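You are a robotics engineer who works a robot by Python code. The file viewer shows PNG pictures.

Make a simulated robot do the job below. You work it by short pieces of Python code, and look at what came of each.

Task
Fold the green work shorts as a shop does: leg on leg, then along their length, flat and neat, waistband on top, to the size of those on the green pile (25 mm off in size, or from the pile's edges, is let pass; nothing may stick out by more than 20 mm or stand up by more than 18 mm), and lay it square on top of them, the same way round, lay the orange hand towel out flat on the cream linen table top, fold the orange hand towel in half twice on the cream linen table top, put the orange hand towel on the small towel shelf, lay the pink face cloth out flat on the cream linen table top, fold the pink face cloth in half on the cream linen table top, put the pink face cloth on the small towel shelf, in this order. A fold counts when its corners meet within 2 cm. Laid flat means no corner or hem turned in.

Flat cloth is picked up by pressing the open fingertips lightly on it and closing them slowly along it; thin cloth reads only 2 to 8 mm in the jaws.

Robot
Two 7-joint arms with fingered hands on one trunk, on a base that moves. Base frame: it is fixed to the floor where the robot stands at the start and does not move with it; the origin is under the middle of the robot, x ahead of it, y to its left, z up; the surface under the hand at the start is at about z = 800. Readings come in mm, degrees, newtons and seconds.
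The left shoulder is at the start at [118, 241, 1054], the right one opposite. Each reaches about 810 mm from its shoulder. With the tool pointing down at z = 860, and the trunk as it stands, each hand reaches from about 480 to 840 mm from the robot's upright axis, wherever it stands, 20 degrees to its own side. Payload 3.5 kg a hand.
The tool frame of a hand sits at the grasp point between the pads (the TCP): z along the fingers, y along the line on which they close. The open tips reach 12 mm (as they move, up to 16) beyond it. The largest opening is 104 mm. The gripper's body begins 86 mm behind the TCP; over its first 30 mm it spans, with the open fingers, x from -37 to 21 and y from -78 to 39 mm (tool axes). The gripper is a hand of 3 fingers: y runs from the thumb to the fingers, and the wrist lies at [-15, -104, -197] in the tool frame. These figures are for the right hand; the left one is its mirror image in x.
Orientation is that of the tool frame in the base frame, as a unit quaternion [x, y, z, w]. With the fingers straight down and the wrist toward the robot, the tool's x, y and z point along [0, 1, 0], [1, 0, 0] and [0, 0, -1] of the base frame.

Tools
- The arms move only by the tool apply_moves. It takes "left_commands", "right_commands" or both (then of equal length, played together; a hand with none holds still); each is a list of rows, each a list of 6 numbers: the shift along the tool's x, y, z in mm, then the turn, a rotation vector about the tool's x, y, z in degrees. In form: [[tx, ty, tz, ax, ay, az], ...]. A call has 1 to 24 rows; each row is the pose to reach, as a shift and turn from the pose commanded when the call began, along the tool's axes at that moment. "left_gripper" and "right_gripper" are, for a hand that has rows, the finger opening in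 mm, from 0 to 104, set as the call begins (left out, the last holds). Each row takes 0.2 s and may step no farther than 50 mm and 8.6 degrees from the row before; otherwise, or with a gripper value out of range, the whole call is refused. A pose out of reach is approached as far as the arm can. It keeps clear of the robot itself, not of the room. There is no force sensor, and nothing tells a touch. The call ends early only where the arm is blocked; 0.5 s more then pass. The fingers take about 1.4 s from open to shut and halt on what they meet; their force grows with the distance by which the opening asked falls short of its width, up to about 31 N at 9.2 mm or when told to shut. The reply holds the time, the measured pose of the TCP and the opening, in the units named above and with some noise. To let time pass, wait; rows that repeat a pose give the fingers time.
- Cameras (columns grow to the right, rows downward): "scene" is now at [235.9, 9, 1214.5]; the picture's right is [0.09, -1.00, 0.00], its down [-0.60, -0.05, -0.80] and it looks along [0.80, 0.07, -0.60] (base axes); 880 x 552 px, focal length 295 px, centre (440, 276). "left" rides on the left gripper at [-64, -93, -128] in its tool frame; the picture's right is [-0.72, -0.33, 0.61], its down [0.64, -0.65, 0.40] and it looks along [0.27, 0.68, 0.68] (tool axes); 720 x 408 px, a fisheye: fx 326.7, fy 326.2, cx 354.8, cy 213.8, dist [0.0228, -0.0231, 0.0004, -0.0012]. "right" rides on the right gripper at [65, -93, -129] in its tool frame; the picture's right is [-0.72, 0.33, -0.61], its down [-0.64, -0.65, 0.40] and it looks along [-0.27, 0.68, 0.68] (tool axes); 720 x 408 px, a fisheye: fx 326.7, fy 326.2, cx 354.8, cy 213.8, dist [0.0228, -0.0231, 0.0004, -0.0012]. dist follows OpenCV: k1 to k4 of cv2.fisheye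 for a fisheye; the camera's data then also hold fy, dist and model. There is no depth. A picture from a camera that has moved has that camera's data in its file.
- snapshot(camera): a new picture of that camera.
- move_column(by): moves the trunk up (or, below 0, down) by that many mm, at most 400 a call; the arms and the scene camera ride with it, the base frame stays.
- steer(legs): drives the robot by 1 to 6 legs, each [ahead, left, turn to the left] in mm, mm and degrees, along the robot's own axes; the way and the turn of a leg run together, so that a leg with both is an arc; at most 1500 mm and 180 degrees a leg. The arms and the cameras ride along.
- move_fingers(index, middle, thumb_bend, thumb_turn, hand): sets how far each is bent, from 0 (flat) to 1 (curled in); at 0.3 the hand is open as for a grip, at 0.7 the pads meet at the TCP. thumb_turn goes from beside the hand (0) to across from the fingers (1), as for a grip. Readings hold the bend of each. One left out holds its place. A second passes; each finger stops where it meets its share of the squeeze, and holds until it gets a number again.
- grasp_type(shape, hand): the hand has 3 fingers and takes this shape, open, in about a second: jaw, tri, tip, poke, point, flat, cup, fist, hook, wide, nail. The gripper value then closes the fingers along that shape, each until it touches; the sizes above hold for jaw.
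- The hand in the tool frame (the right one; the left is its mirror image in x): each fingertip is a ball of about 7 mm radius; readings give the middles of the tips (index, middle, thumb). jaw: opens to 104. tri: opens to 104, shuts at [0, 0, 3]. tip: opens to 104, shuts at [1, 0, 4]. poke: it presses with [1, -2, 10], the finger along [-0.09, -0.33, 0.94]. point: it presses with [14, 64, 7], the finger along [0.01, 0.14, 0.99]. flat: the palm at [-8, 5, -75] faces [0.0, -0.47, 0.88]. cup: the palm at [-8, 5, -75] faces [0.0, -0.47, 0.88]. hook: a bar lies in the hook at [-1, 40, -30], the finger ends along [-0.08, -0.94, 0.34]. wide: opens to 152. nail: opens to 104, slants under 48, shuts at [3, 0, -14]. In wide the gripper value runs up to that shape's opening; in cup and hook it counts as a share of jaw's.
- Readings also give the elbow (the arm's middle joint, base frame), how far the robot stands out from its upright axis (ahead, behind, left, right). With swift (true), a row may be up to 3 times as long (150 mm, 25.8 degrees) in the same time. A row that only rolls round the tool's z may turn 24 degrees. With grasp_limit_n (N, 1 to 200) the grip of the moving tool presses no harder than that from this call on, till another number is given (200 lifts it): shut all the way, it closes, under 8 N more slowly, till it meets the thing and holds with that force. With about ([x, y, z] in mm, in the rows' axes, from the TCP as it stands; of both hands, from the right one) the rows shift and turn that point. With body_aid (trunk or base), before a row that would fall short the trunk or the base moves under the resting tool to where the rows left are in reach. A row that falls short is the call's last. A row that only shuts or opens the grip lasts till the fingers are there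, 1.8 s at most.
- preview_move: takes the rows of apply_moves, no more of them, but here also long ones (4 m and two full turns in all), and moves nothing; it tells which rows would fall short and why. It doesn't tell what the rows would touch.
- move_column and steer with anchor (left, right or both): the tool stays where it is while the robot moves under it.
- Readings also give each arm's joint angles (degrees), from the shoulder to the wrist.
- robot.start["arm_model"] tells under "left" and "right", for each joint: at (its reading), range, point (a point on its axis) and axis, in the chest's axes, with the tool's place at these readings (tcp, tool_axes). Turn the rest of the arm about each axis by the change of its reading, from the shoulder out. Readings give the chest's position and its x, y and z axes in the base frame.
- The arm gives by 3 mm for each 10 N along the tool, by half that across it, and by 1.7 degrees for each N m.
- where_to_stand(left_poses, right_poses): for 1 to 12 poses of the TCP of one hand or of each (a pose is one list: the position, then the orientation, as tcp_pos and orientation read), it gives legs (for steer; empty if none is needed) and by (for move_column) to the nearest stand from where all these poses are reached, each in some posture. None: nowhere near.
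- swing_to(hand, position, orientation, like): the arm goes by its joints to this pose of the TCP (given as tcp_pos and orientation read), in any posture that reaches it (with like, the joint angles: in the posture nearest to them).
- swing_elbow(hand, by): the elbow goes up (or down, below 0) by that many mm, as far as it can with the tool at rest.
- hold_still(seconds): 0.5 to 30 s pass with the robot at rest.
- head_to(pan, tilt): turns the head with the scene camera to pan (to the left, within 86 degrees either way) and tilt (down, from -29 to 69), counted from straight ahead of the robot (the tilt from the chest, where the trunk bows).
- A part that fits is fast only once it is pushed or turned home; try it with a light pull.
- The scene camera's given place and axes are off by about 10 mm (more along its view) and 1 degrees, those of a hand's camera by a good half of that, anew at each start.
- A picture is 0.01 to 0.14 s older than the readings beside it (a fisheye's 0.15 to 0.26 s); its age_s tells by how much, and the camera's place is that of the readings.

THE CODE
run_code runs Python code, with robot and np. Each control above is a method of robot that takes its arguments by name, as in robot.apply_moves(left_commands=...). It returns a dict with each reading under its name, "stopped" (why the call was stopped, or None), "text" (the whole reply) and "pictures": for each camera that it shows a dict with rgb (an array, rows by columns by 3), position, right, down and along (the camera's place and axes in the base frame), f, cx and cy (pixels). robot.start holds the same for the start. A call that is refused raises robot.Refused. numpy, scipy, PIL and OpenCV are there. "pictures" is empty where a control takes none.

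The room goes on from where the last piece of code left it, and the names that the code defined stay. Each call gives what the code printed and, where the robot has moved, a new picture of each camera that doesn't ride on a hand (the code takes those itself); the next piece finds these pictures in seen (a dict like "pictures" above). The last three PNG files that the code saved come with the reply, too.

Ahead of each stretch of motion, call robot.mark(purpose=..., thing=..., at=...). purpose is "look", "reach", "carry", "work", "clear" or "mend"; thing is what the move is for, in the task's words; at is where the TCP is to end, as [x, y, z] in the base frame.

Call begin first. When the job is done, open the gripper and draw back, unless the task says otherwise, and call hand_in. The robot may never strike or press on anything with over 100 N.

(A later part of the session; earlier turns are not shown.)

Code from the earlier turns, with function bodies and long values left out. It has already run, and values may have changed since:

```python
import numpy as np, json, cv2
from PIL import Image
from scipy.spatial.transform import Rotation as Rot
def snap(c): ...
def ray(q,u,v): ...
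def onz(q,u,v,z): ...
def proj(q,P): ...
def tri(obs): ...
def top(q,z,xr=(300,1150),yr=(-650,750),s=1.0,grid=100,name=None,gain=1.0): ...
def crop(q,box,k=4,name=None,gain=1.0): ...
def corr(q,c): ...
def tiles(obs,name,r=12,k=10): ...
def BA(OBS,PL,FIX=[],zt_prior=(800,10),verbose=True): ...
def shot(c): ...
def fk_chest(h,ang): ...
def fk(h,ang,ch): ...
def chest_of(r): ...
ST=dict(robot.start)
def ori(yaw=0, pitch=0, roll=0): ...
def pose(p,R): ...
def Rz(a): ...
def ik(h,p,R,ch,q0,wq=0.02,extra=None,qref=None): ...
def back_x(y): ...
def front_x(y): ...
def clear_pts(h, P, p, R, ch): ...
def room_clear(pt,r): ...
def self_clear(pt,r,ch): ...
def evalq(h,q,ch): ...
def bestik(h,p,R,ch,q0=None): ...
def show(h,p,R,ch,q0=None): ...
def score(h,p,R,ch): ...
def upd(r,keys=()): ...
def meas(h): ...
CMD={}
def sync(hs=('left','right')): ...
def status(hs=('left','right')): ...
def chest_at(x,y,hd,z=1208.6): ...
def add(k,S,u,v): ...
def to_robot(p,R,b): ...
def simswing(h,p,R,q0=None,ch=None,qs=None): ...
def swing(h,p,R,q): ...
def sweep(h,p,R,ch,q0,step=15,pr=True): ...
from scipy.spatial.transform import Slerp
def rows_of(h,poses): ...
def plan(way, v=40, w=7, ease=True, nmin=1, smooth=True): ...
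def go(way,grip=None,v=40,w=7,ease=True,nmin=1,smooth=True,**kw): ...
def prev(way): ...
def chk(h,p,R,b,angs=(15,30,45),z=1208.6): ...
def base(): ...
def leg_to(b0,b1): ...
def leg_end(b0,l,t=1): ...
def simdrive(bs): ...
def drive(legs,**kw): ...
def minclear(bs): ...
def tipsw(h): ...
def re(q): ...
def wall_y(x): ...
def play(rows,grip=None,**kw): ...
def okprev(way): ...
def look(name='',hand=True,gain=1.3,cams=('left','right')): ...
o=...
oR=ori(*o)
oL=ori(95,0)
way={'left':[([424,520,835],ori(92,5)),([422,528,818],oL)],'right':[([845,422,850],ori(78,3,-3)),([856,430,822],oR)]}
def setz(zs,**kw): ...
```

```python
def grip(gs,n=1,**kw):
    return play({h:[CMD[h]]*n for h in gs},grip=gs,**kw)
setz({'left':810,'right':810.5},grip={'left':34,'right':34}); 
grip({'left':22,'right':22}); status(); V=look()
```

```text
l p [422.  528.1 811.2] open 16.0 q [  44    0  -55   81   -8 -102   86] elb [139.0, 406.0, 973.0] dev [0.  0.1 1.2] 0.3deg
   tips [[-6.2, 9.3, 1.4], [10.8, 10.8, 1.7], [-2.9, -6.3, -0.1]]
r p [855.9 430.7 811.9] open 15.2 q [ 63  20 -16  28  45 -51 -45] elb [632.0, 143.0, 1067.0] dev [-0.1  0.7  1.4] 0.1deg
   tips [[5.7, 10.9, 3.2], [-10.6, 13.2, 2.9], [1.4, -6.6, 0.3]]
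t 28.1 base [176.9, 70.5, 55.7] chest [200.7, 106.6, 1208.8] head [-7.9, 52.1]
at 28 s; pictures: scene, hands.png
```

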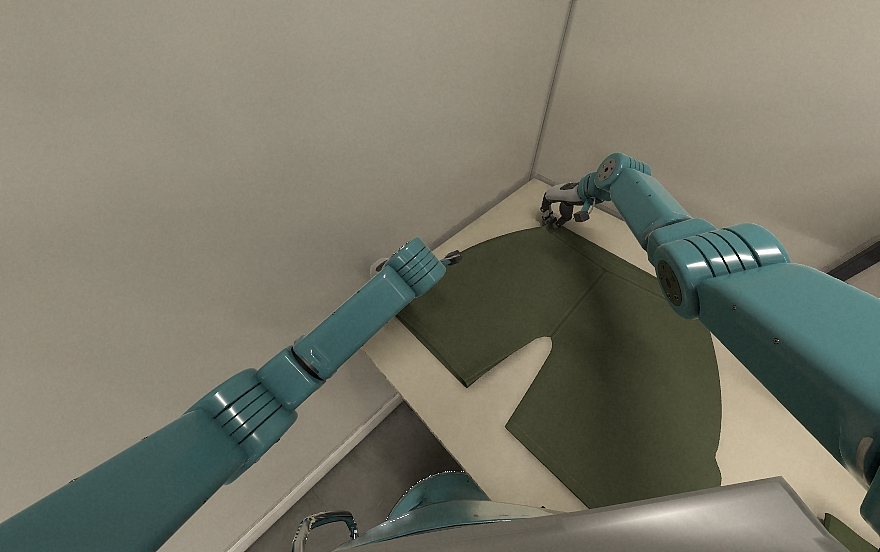

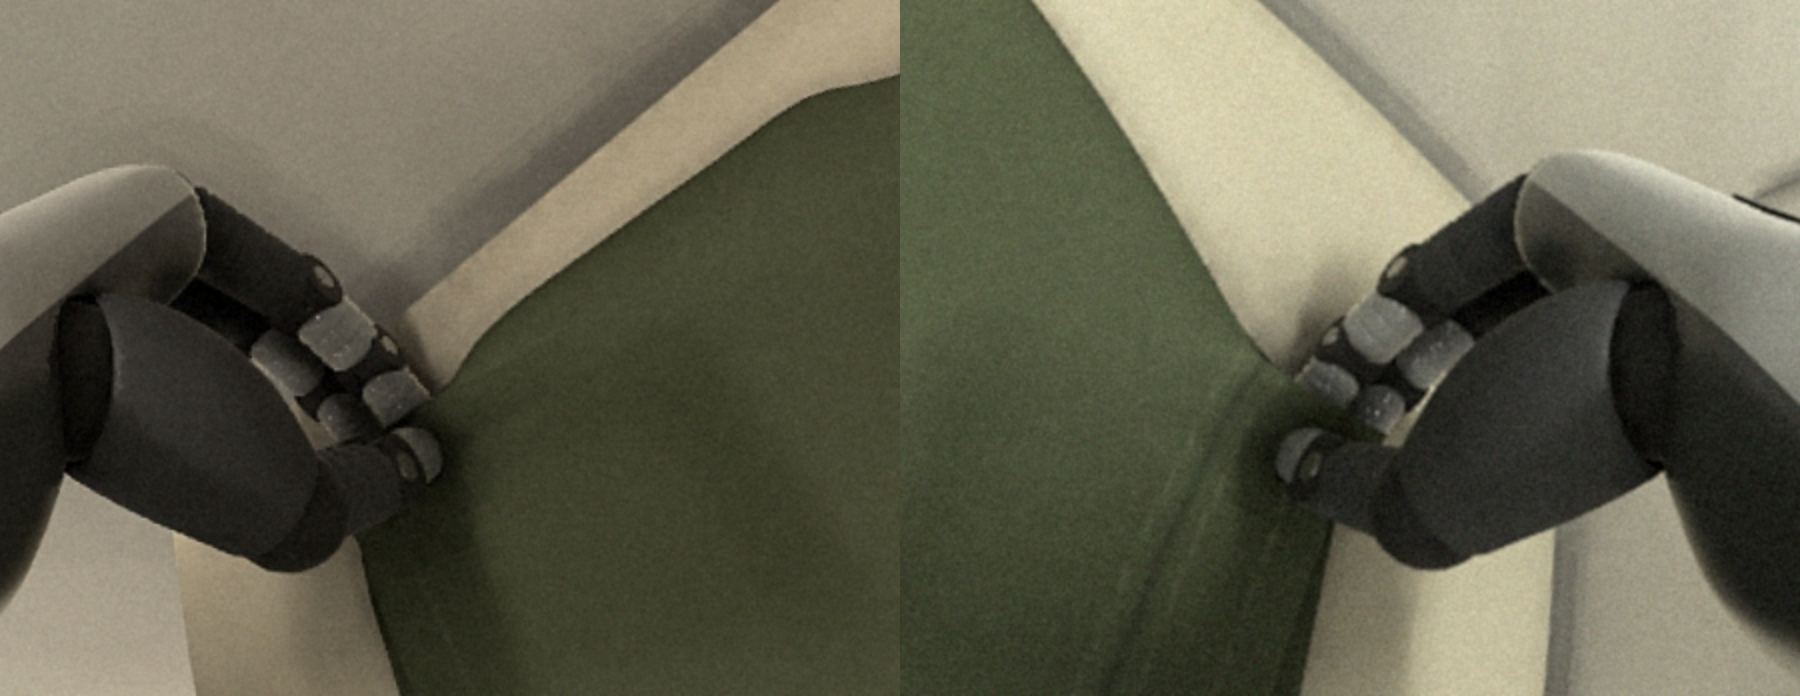

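```python
grip({'left':0,'right':0}); status()
robot.mark(purpose='work',thing='green work shorts, leg on leg',at=[440,-60,815])
way={'left':[([423,520,835],ori(92,5)),([426,495,868],ori(84,12))],'right':[([856,426,832],ori(80,3,-5)),([857,410,862],ori(82,10,-3))]}
if okprev(way):
    go(way,v=20); status(); V=look(); top(V['scene'],803,name='a.png',gain=1.3,yr=(-200,650),xr=(300,1000))
```

```text
l p [422.5 528.  811.9] open 4.2 q [  44    0  -54   81   -8 -102   86] elb [139.0, 406.0, 973.0] dev [0.5 0.  1.9] 0.3deg
   tips [[-6.4, 6.3, 2.9], [12.0, 5.0, 2.1], [-0.9, -5.8, 2.1]]
r p [856.  430.  811.8] open 7.8 q [ 63  20 -16  28  45 -51 -45] elb [632.0, 142.0, 1067.0] dev [0.  0.  1.3] 0.2deg
   tips [[5.8, 9.5, 3.1], [-10.7, 6.1, 0.7], [-0.2, -2.7, -0.6]]
t 29.7 base [176.9, 70.4, 55.7] chest [200.7, 106.4, 1208.8] head [-7.9, 52.1]
l p [425.8 495.  868.4] open 0.0 q [  45    3  -65   97  -15 -110   82] elb [131.0, 414.0, 974.0] dev [-0.2  0.   0.4] 0.1deg
   tips [[-6.2, 5.5, 4.2], [12.1, 3.2, 2.3], [-1.5, -5.1, 0.4]]
r p [856.7 410.1 862.4] open 2.8 q [ 51  28  -9  53  55 -58 -44] elb [640.0, 81.0, 1031.0] dev [-0.3  0.1  0.4] 0.1deg
   tips [[5.6, 9.6, 3.5], [-11.0, 5.5, 2.2], [-0.2, -2.7, -0.6]]
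t 31.3 base [176.9, 70.5, 55.7] chest [201.2, 106.9, 1208.5] head [-7.9, 52.1]
at 32 s; pictures: scene, hands.png, a.png
```

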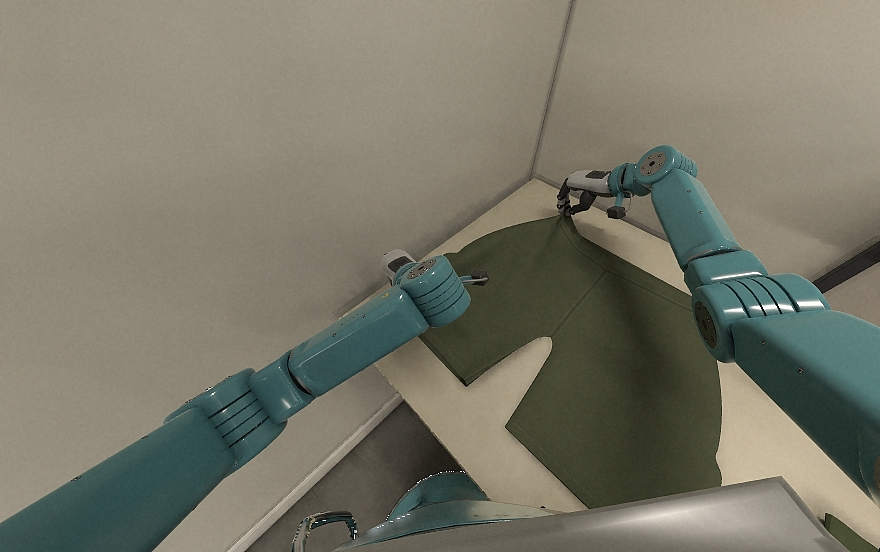

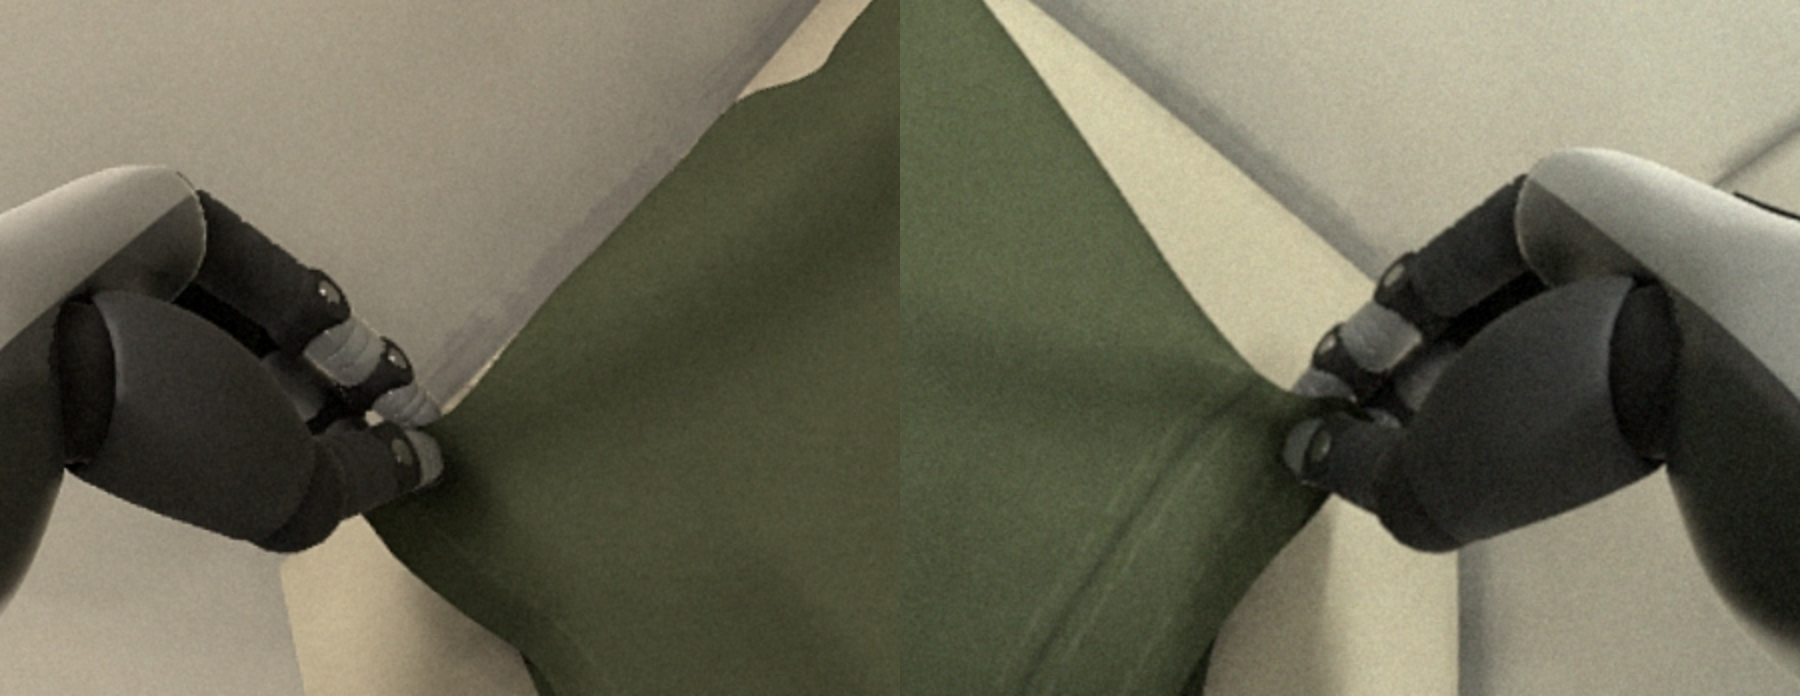

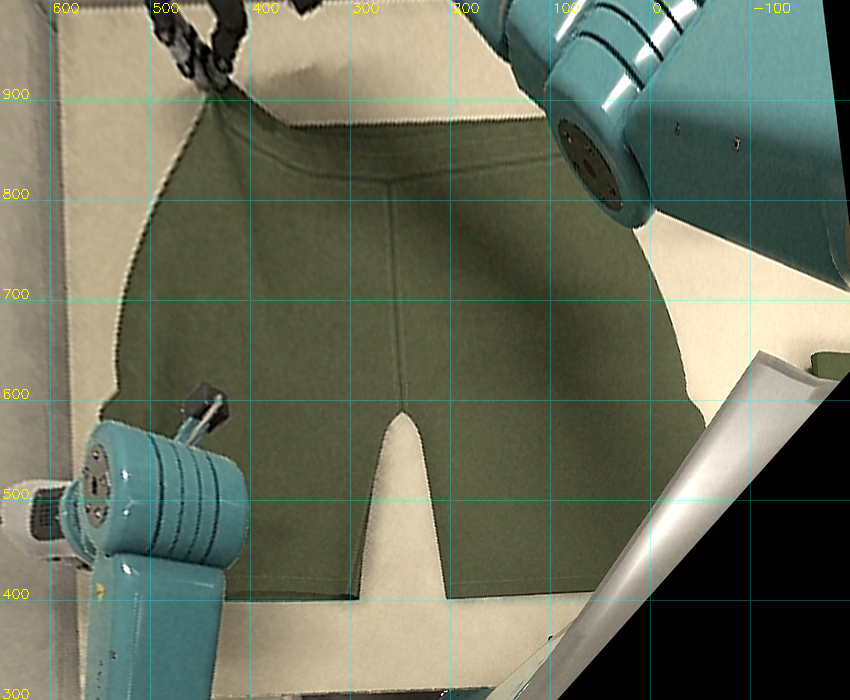

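```python
for pl_,o in [([432,415,965],(62,25)),([434,420,960],(55,22)),([434,425,960],(50,20)),([434,425,950],(62,28))]:
    print(pl_,o,okprev({'left':[([430,460,920],ori(72,20)),(pl_,ori(*o))]})); chk('left',pl_,ori(*o),base(),angs=(15,30))
print(okprev({'right':[([858,398,890],ori(84,16,-2)),([860,385,915],ori(86,22,0))]}))
```

```text
[432, 415, 965] (62, 25) True
   15 [  26   -5  -61  121  -43 -102   47] [121 323 929] {'self': 63, 'lim': 13}
   30 [  38    0  -68  121  -33 -110   58] [127 380 952] {'lim': 4}
[434, 420, 960] (55, 22) True
   15 [ 26  -3 -56 123 -34 -98  42] [111 332 928] {'lim': 16}
   30 [  37    4  -64  123  -25 -105   54] [113 390 950] {'lim': 10}
[434, 425, 960] (50, 20) True
   15 [ 26  -1 -53 125 -27 -96  38] [106 338 928] {'lim': 18}
   30 [  37    6  -61  125  -19 -102   50] [104 397 951] {'lim': 13}
[434, 425, 950] (62, 28) True
   15 [ 25  -3 -61 119 -45 -96  50] [105 323 924] {'self': 69, 'lim': 18}
   30 [  36    3  -69  119  -36 -105   61] [112 380 945] {'lim': 10}
True
at 32 s; pictures: scene
```

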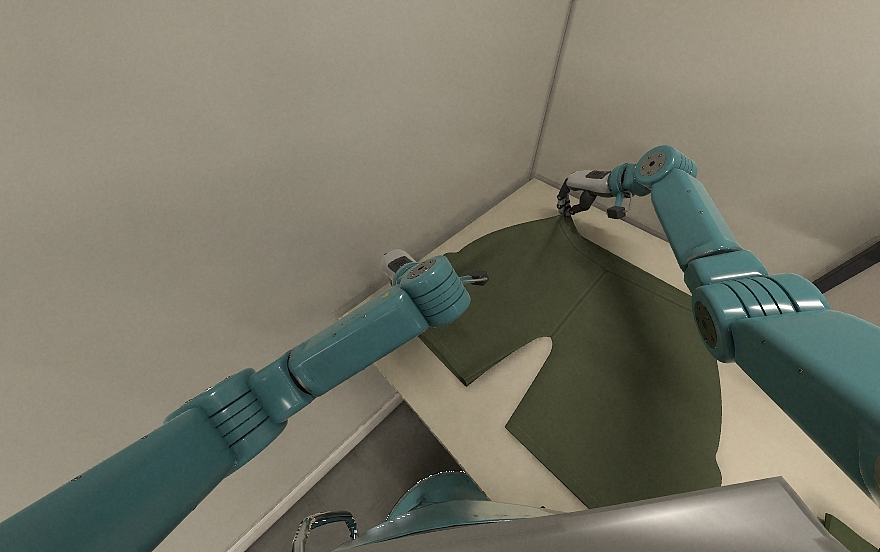

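```python
way={'left':[([429,460,920],ori(72,20)),([430,410,968],ori(62,25))],'right':[([858,398,888],ori(84,24,-2)),([860,385,910],ori(86,38,0))]}
if okprev(way):
    go(way,v=25,w=5); status(); V=look()
    legs=simdrive([(182,-200,55.7)])
    top(V['scene'],803,name='a.png',gain=1.3,yr=(-200,650),xr=(300,1000))
```

```text
l p [430.3 410.4 967.9] open 0.0 q [  45    2  -74  121  -26 -115   66] elb [135.0, 409.0, 974.0] dev [ 0.3  0.4 -0.1] 0.0deg
   tips [[-6.5, 5.4, 3.0], [8.3, 3.1, 2.0], [-0.5, -6.5, 2.5]]
r p [860.4 385.6 909.8] open 0.8 q [ 38  28  11  60  85 -57 -72] elb [623.0, 36.0, 995.0] dev [ 0.4  0.6 -0.2] 0.2deg
   tips [[7.1, 8.5, 4.0], [-11.9, 3.7, 2.2], [0.6, -2.8, 0.2]]
t 33.8 base [176.9, 70.5, 55.7] chest [201.1, 106.7, 1208.9] head [-7.9, 52.1]
[[-221. -157.    0.]] {'lwall': 117, 'rback': 93, 'rtable': 127, 'rshelf': 52}
at 34 s; pictures: scene, hands.png, a.png
```

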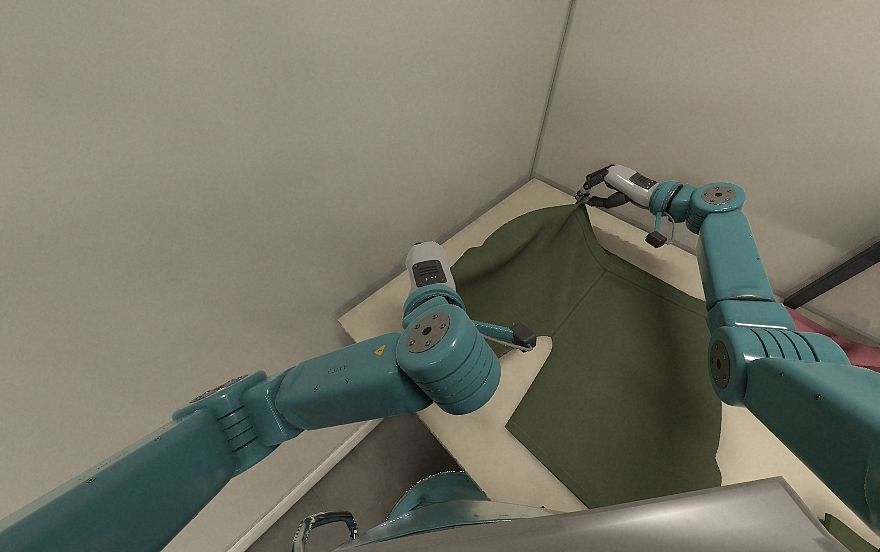

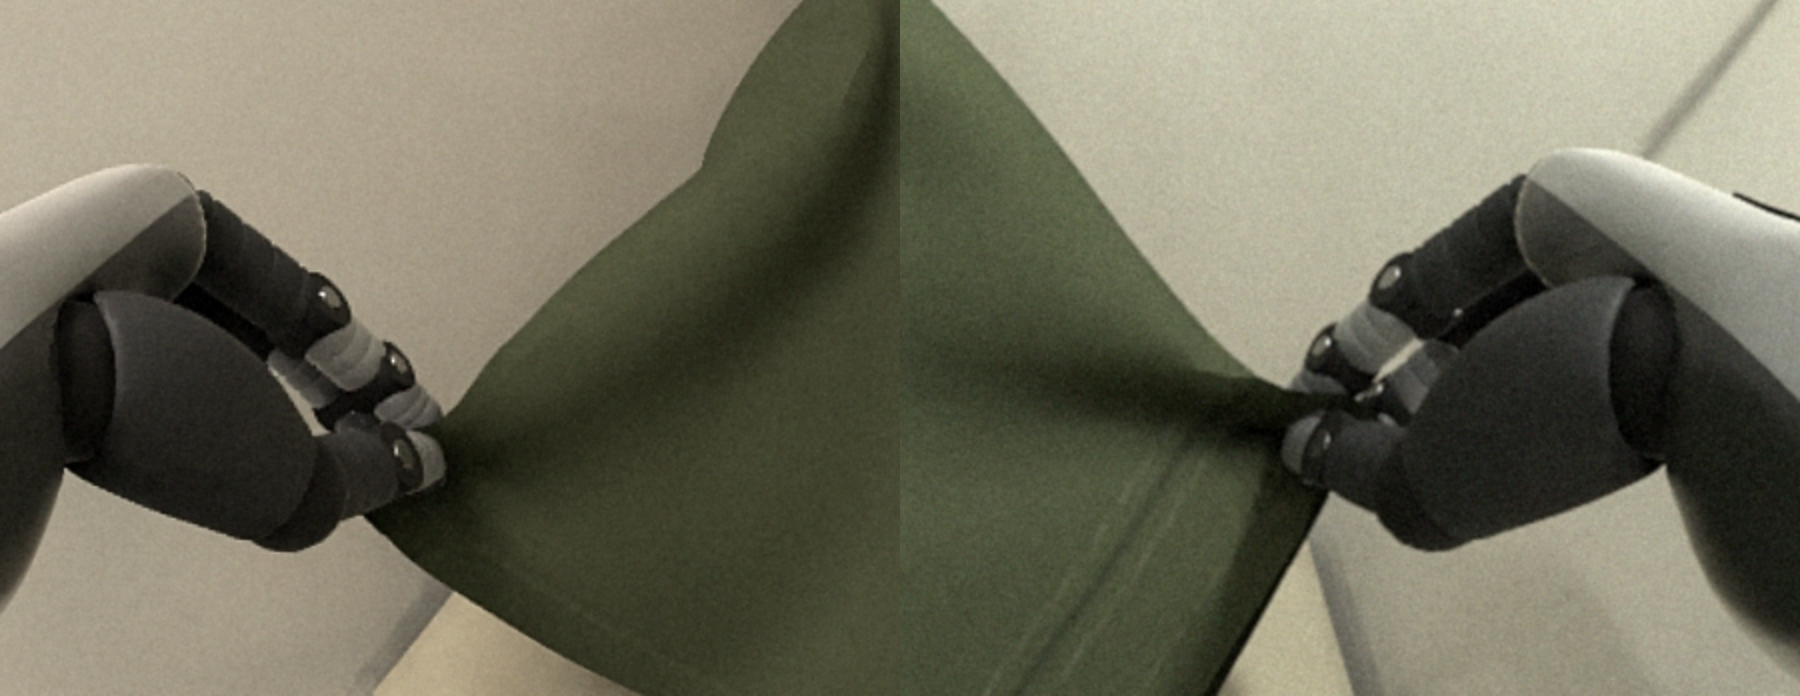

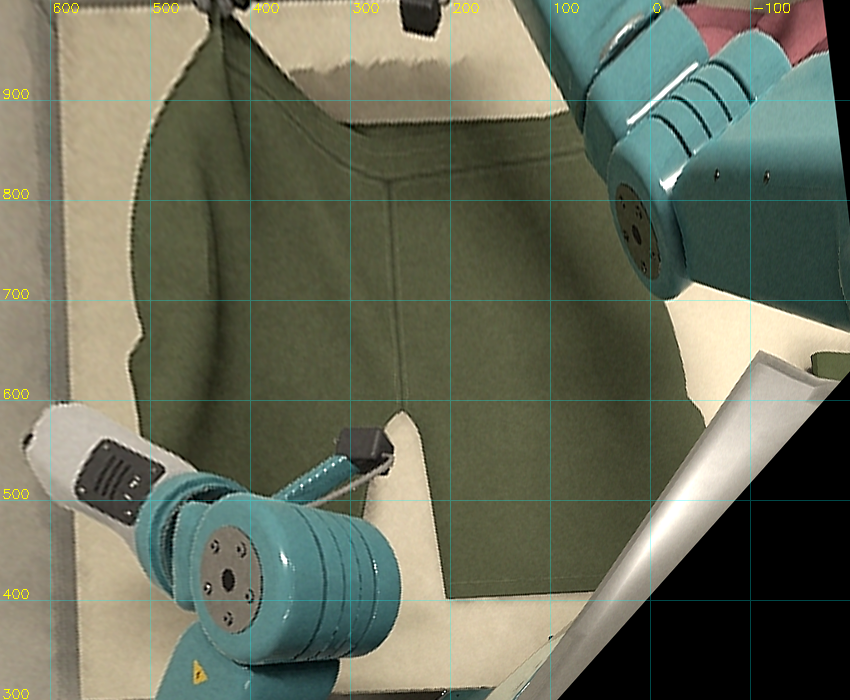

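```python
b=base(); drive([leg_to(b,(b[0]+10,b[1]-245,b[2]))]); status(); V=look()
top(V['scene'],803,name='a.png',gain=1.3,yr=(-200,650),xr=(300,1000))
```

```text
l p [442.5 165.6 968. ] open 0.0 q [  45    2  -74  121  -26 -115   66] elb [147.0, 165.0, 974.1] dev [0. 0. 0.] 0.0deg
   tips [[-6.5, 5.4, 3.0], [8.3, 3.1, 2.0], [-0.5, -6.5, 2.5]]
r p [872.6 140.5 910.9] open 0.0 q [ 38  28  11  60  85 -57 -71] elb [635.0, -209.0, 995.0] dev [0. 0. 0.] 0.0deg
   tips [[6.0, 8.4, 4.0], [-11.9, 3.7, 2.2], [-0.4, -1.1, 1.8]]
t 36.2 base [187.3, -172.0, 55.7] chest [213.3, -138.2, 1208.8] head [-7.9, 52.1]
at 36 s; pictures: scene, hands.png, a.png
```

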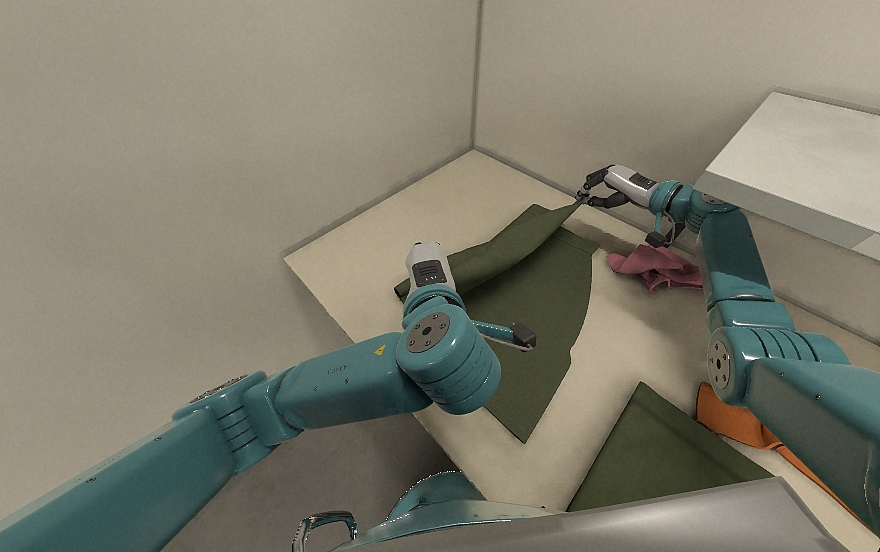

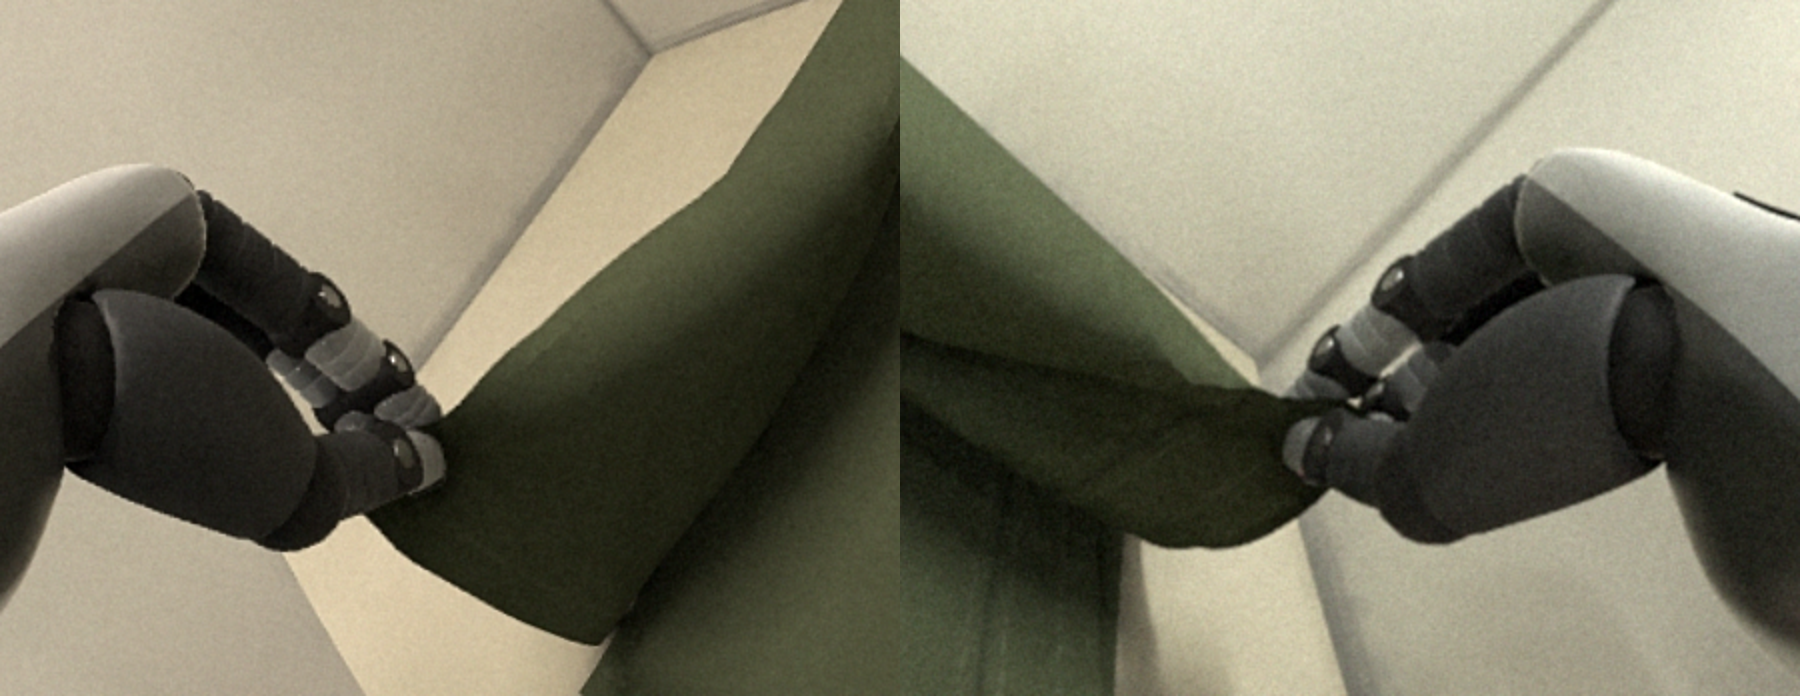

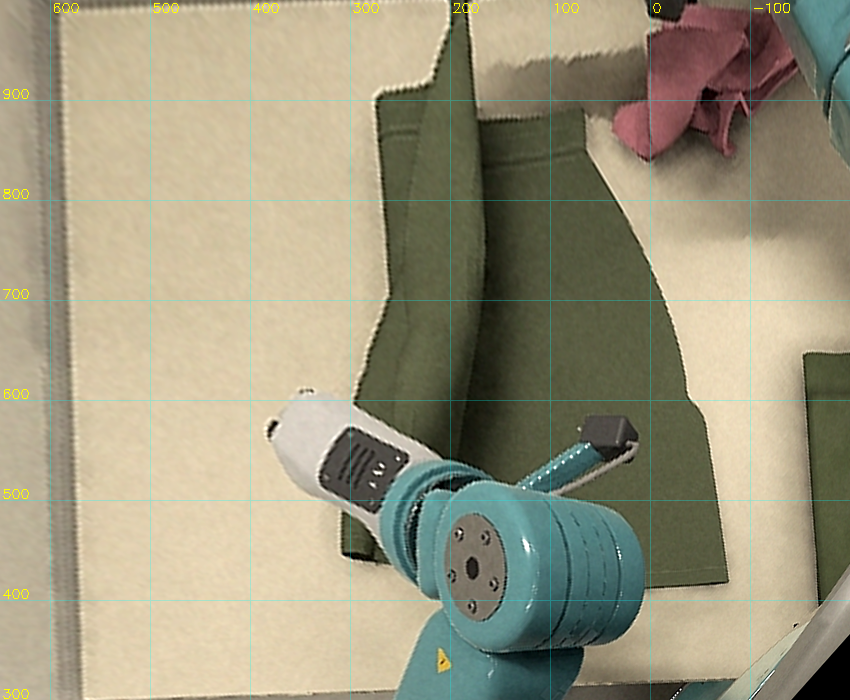

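```python
b=base(); drive([leg_to(b,(b[0]+2,b[1]-108,b[2]))],anchor='right'); status(); V=look()
top(V['scene'],803,name='a.png',gain=1.3,yr=(-200,650),xr=(300,1000))
for o in [(55,8,15),(62,12,15),(70,15,15),(62,10,25)]:
    print(o,okprev({'left':[([446,0,905],ori(60,18,6)),([447,-45,850],ori(*o)),([447,-66,818],ori(*o))]}))
print(okprev({'right':[([868,105,880],ori(88,42,0)),([863,76,820],ori(90,45,0))]}))
```

```text
l p [444.9  57.4 967.9] open 0.0 q [  45    2  -74  121  -26 -115   66] elb [149.1, 56.0, 974.0] dev [0. 0. 0.] 0.0deg
   tips [[-6.5, 5.4, 3.0], [8.3, 3.1, 2.0], [-0.5, -6.5, 2.5]]
r p [872.2 141.1 910.9] open 0.0 q [ 61  20   6  27  83 -50 -86] elb [650.0, -220.0, 1062.0] dev [0. 0. 0.] 0.0deg
   tips [[6.0, 8.4, 4.0], [-11.9, 3.7, 2.2], [-0.4, -1.1, 1.8]]
t 40.9 base [191.6, -283.5, 56.0] chest [216.2, -246.9, 1208.8] head [-7.9, 52.1]
["left hand would fall short: row 1, 2, 3 (row 1: the arm would meet the robot's body; short by 35.0 mm and 4.0 degrees; the last pose is in reach with the trunk moved by 50.0 mm; with body_aid the robot looks for a place from which the rows are in reach)"]
(55, 8, 15) False
["left hand would fall short: row 1, 2, 3 (row 1: the arm would meet the robot's body; short by 35.0 mm and 4.0 degrees; no clear posture reaches the last pose from here; it does with the base -100.0 mm ahead and 0.0 to the left; it does with the tool turned by [-13.0, 7.0, 4.0] degrees about the base axes; with body_aid the robot looks for a place from which the rows are in reach)"]
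(62, 12, 15) False
["left hand would fall short: row 1, 2, 3 (row 1: the arm would meet the robot's body; short by 35.0 mm and 4.0 degrees; no clear posture reaches the last pose from here; it does with the base -100.0 mm ahead and 0.0 to the left; it does with the tool turned by [-14.0, 5.0, 4.0] degrees about the base axes; with body_aid the robot looks for a place from which the rows are in reach)"]
(70, 15, 15) False
["left hand would fall short: row 1, 2, 3 (row 1: the arm would meet the robot's body; short by 35.0 mm and 4.0 degrees; no clear posture reaches the last pose from here; it does with the base -100.0 mm ahead and 0.0 to the left; it does with the tool turned by [-12.0, 6.0, 6.0] degrees about the base axes; with body_aid the robot looks for a place from which the rows are in reach)"]
(62, 10, 25) False
['right hand would fall short: row 2 (row 2: the arm is stretched; short by 42.0 mm and 2.0 degrees; the last pose is in reach with the trunk moved by -100.0 mm; with body_aid the robot looks for a place from which the rows are in reach)']
False
at 41 s; pictures: scene, hands.png, a.png
```

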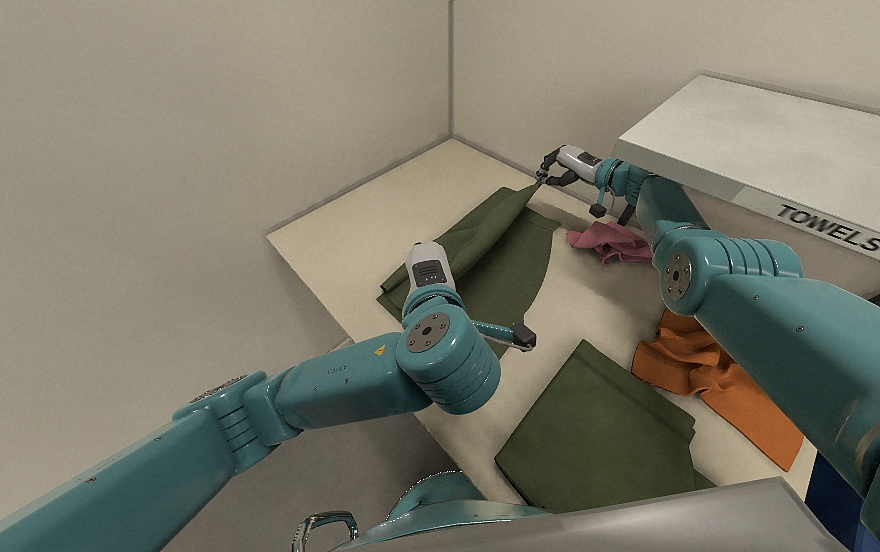

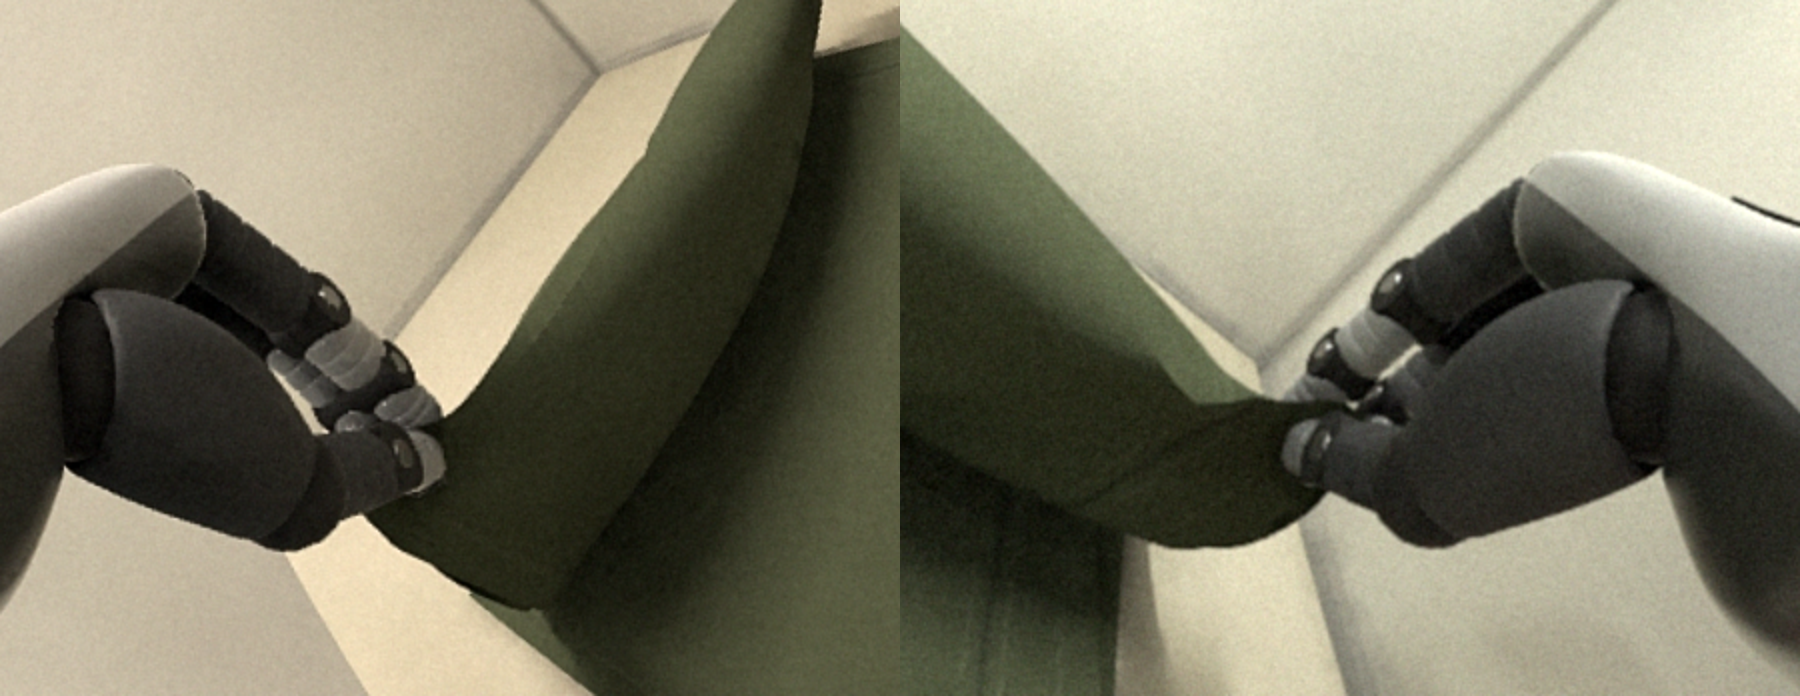

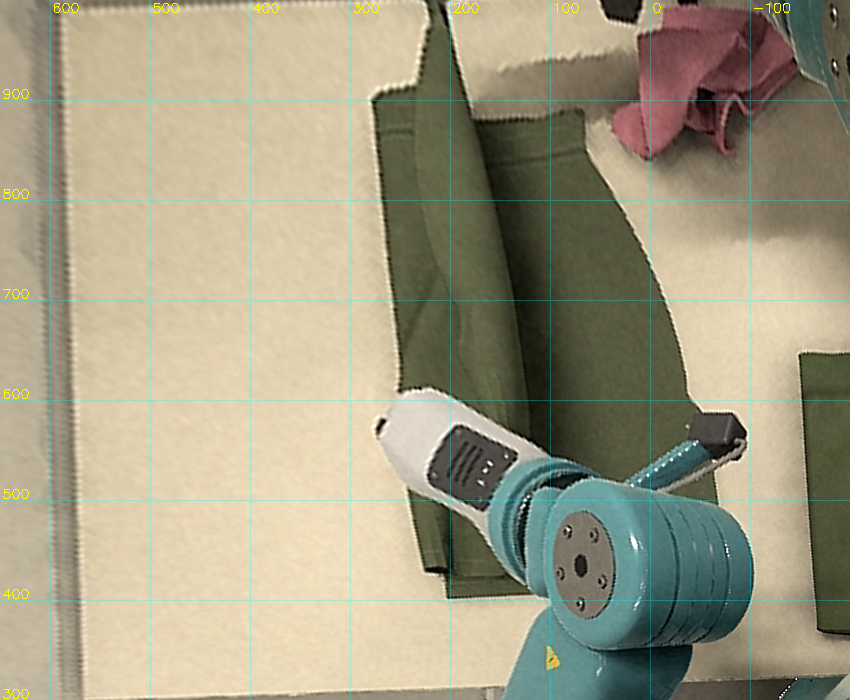

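```python
def qprev(way):
    k={h+'_commands':rows_of(h,way[h]) for h in way}
    t=robot.preview_move(**k)['text']; return 'every row is in reach' in t, t.split('\n')[0][:150]
def wrist_rob(h,p,R):
    sg=-1 if h=='left' else 1
    return to_robot(np.array(p)+R@np.array([-15*sg,-104,-197]),R,base())[0].round()
print(wrist_rob('left',*CMD['left']), evalq('right',np.array(ST['right_joint angles']),chest_of(ST)))
for o in [(55,0,10),(50,0,0),(40,0,10),(40,5,5),(30,5,15),(45,-5,15),(60,-8,10),(30,0,25),(20,10,15)]:
    mid=Slerp([0,1],Rot.from_matrix([CMD['left'][1],ori(*o)]))(0.6).as_matrix()
    print(o,wrist_rob('left',[447,-66,818],ori(*o)),qprev({'left':[([447,10,905],mid),([447,-40,850],ori(*o)),([447,-66,818],ori(*o))]}))
for o in [(85,30,-8),(80,28,-5),(80,25,0),(85,35,-12)]:
    print(o,qprev({'right':[([868,105,880],ori(85,35,0)),([863,76,820],ori(*o))]}))
```

```text
[ 246.  -23. 1102.] {'wall': np.float64(496.9206073907353), 'back': np.float64(96.22031173978678), 'table': np.float64(128.3952443500666), 'shelf': np.float64(13.367059427624739), 'self': np.float64(154.96918059990136), 'lim': np.float64(25.3)}
(55, 0, 10) [ 219. -108. 1015.] (True, 'every row is in reach')
(50, 0, 0) [ 221.  -64. 1015.] (True, 'every row is in reach')
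(40, 0, 10) [ 218.  -80. 1015.] (True, 'every row is in reach')
(40, 5, 5) [ 207.  -58. 1006.] (False, "left hand would fall short: row 3 (row 3: the arm would meet the robot's body; short by 27.0 mm and 0.0 degrees; the last pose is in reach with the tr")
(30, 5, 15) [ 200.  -68. 1003.] (False, "left hand would fall short: row 2, 3 (row 2: the arm would meet the robot's body; short by 17.0 mm and 4.0 degrees; the last pose is in reach with the")
(45, -5, 15) [ 231. -112. 1020.] (True, 'every row is in reach')
(60, -8, 10) [ 249. -117. 1027.] (False, "left hand would fall short: row 2, 3 (row 2: the arm would meet the robot's body; short by 70.0 mm and 13.0 degrees; another posture of the arm reache")
(30, 0, 25) [ 199. -107. 1003.] (True, 'every row is in reach')
(20, 10, 15) [194. -35. 992.] (False, "left hand would fall short: row 1, 2, 3 (row 1: the arm would meet the robot's body; short by 6.0 mm and 2.0 degrees; the last pose is in reach with t")
(85, 30, -8) (True, 'every row is in reach')
(80, 28, -5) (True, 'every row is in reach')
(80, 25, 0) (True, 'every row is in reach')
(85, 35, -12) (True, 'every row is in reach')
at 41 s; pictures: scene
```

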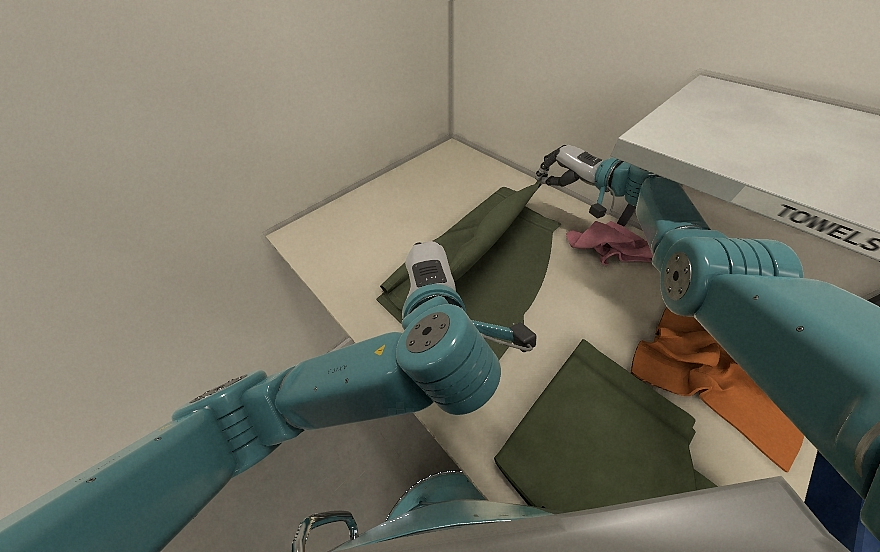

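```python
oL=ori(54,0,12); oR=ori(83,30,-6)
way={'left':[([447,5,910],ori(57,10,7)),([447,-52,840],oL)],'right':[([868,108,872],ori(85,35,-2)),([864,82,832],oR)]}
if okprev(way):
    go(way,v=25,w=5); status(); V=look()
    top(V['scene'],806,name='a.png',gain=1.4,yr=(-200,350),xr=(330,1000),s=1.5,grid=50)
    print(evalq('right',np.array(ST['right_joint angles']),chest_of(ST)))
```

```text
l p [447.2 -51.5 839.7] open 0.0 q [  36  -10  -79  100  -13 -115   66] elb [175.0, -17.0, 954.0] dev [ 0.2  0.5 -0.3] 0.3deg
   tips [[-6.5, 5.4, 3.0], [8.5, 3.4, 3.5], [-0.5, -6.5, 2.5]]
r p [864.4  81.8 832.1] open 0.0 q [ 43  22   4  48  76 -45 -77] elb [624.0, -274.0, 995.0] dev [ 0.4 -0.2  0.1] 0.2deg
   tips [[6.0, 8.4, 4.0], [-11.9, 3.7, 2.2], [-0.4, -1.1, 1.8]]
t 43.3 base [191.6, -283.6, 56.0] chest [216.2, -246.6, 1208.6] head [-7.9, 52.1]
{'wall': np.float64(545.1413504307808), 'back': np.float64(119.04117814036579), 'table': np.float64(59.563303102199825), 'shelf': np.float64(77.19202018204201), 'self': np.float64(152.82673671065555), 'lim': np.float64(44.6)}
at 44 s; pictures: scene, hands.png, a.png
```

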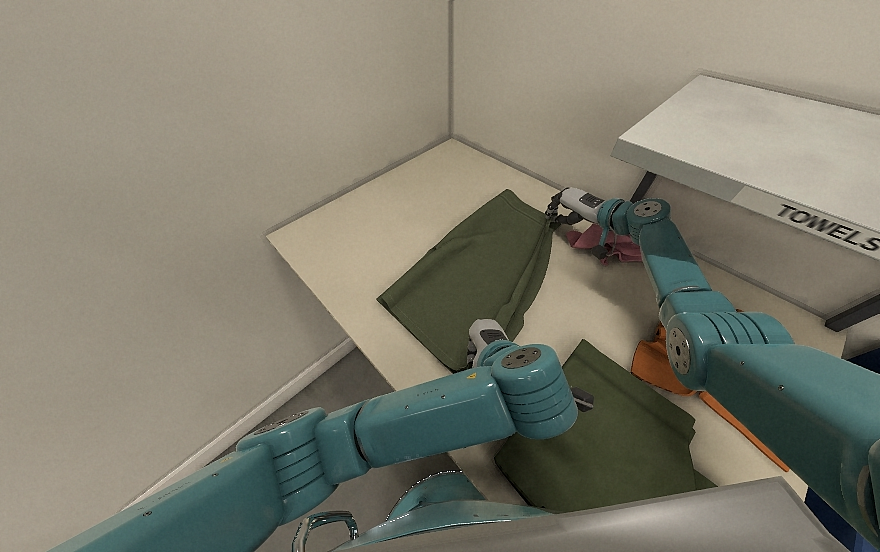

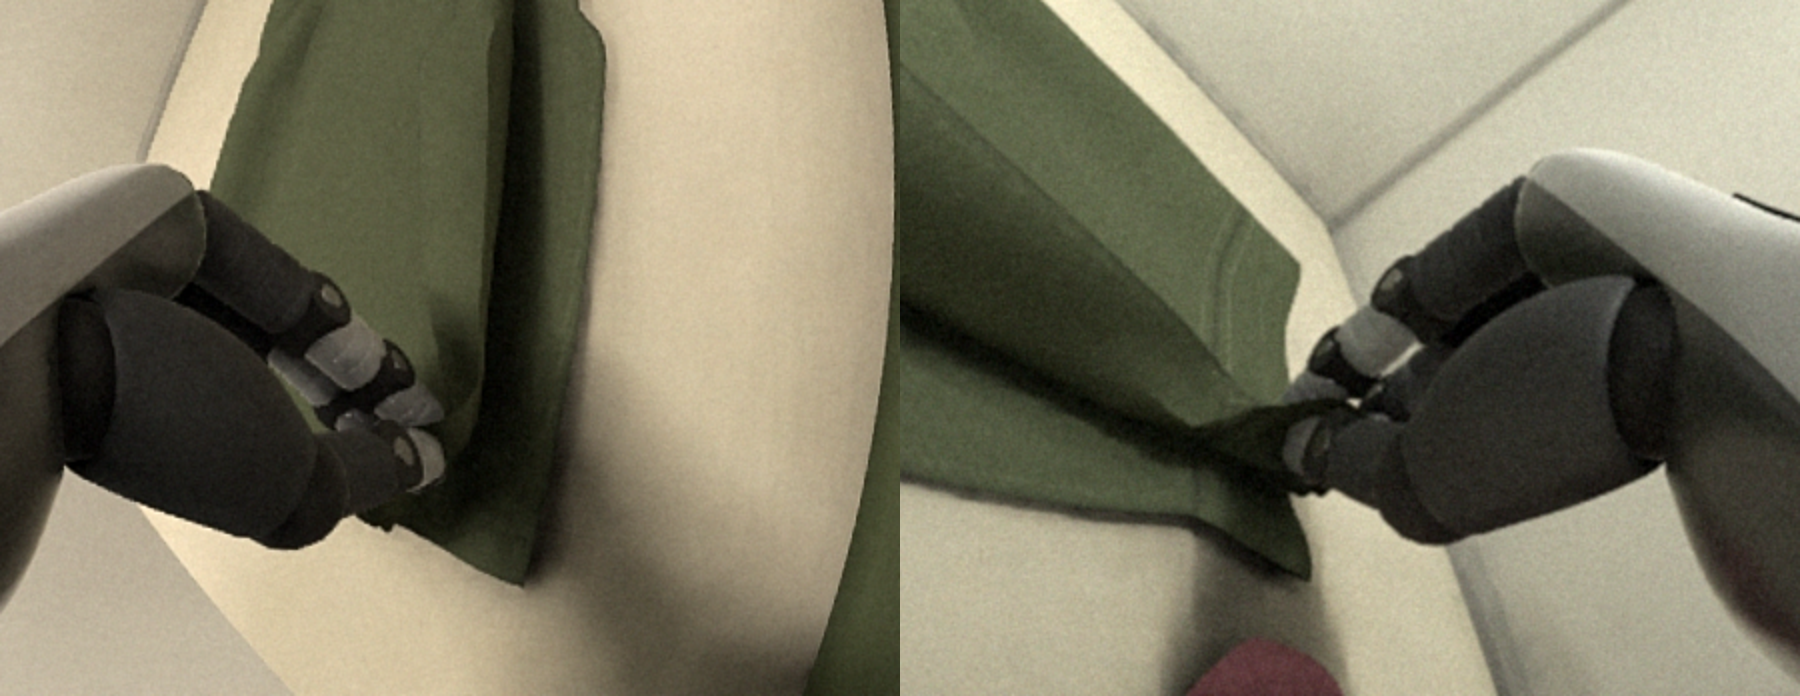

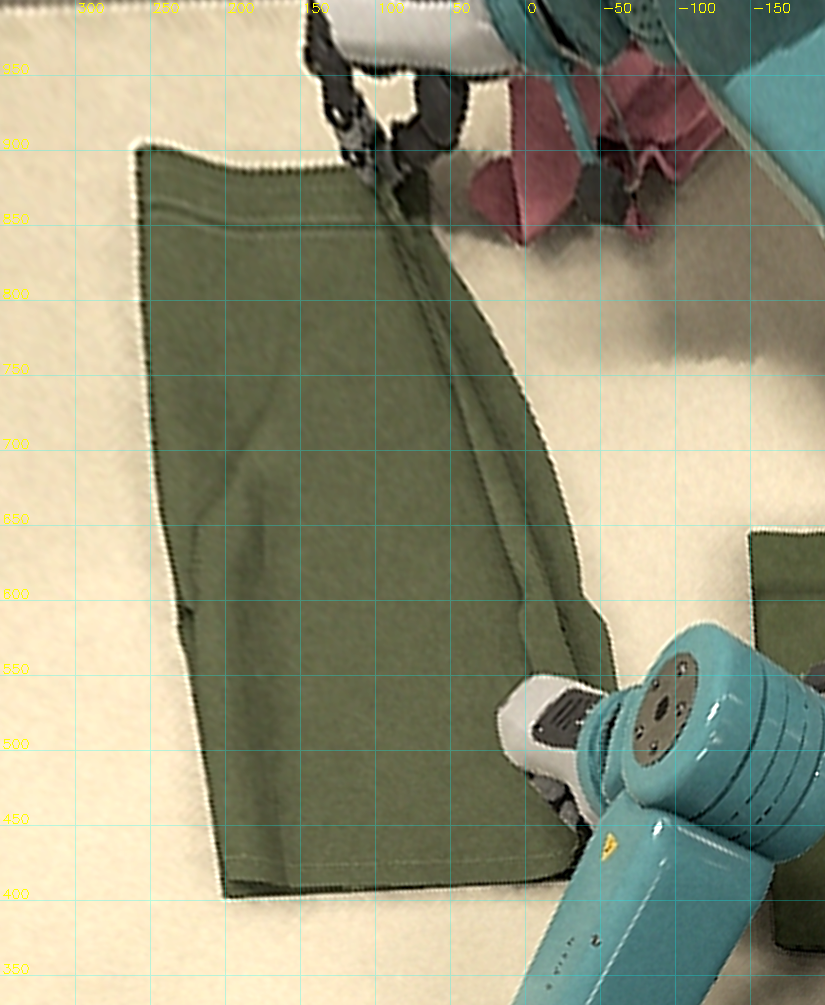

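```python
way={'left':[([444,-62,820],oL)],'right':[([863,75,819],oR)]}
if okprev(way):
    go(way,v=10); status(); V=look()
    top(V['scene'],806,name='a.png',gain=1.4,yr=(-200,350),xr=(330,1000),s=1.5,grid=50)
```

```text
l p [444.2 -62.4 821.1] open 0.0 q [  40   -9  -85   98   -8 -114   74] elb [179.0, -5.0, 960.0] dev [ 0.2 -0.4  1.1] 0.4deg
   tips [[-5.5, 6.5, 4.5], [8.5, 3.4, 3.5], [-1.7, -5.4, 1.6]]
r p [863.1  74.8 820.3] open 0.0 q [ 42  21   5  47  78 -44 -80] elb [622.0, -277.0, 993.0] dev [ 0.1 -0.2  1.3] 0.2deg
   tips [[6.6, 8.6, 3.9], [-11.9, 3.7, 2.2], [-0.4, -1.1, 1.8]]
t 44.9 base [191.6, -283.6, 56.0] chest [215.9, -247.1, 1209.4] head [-7.9, 52.1]
at 45 s; pictures: scene, hands.png, a.png
```

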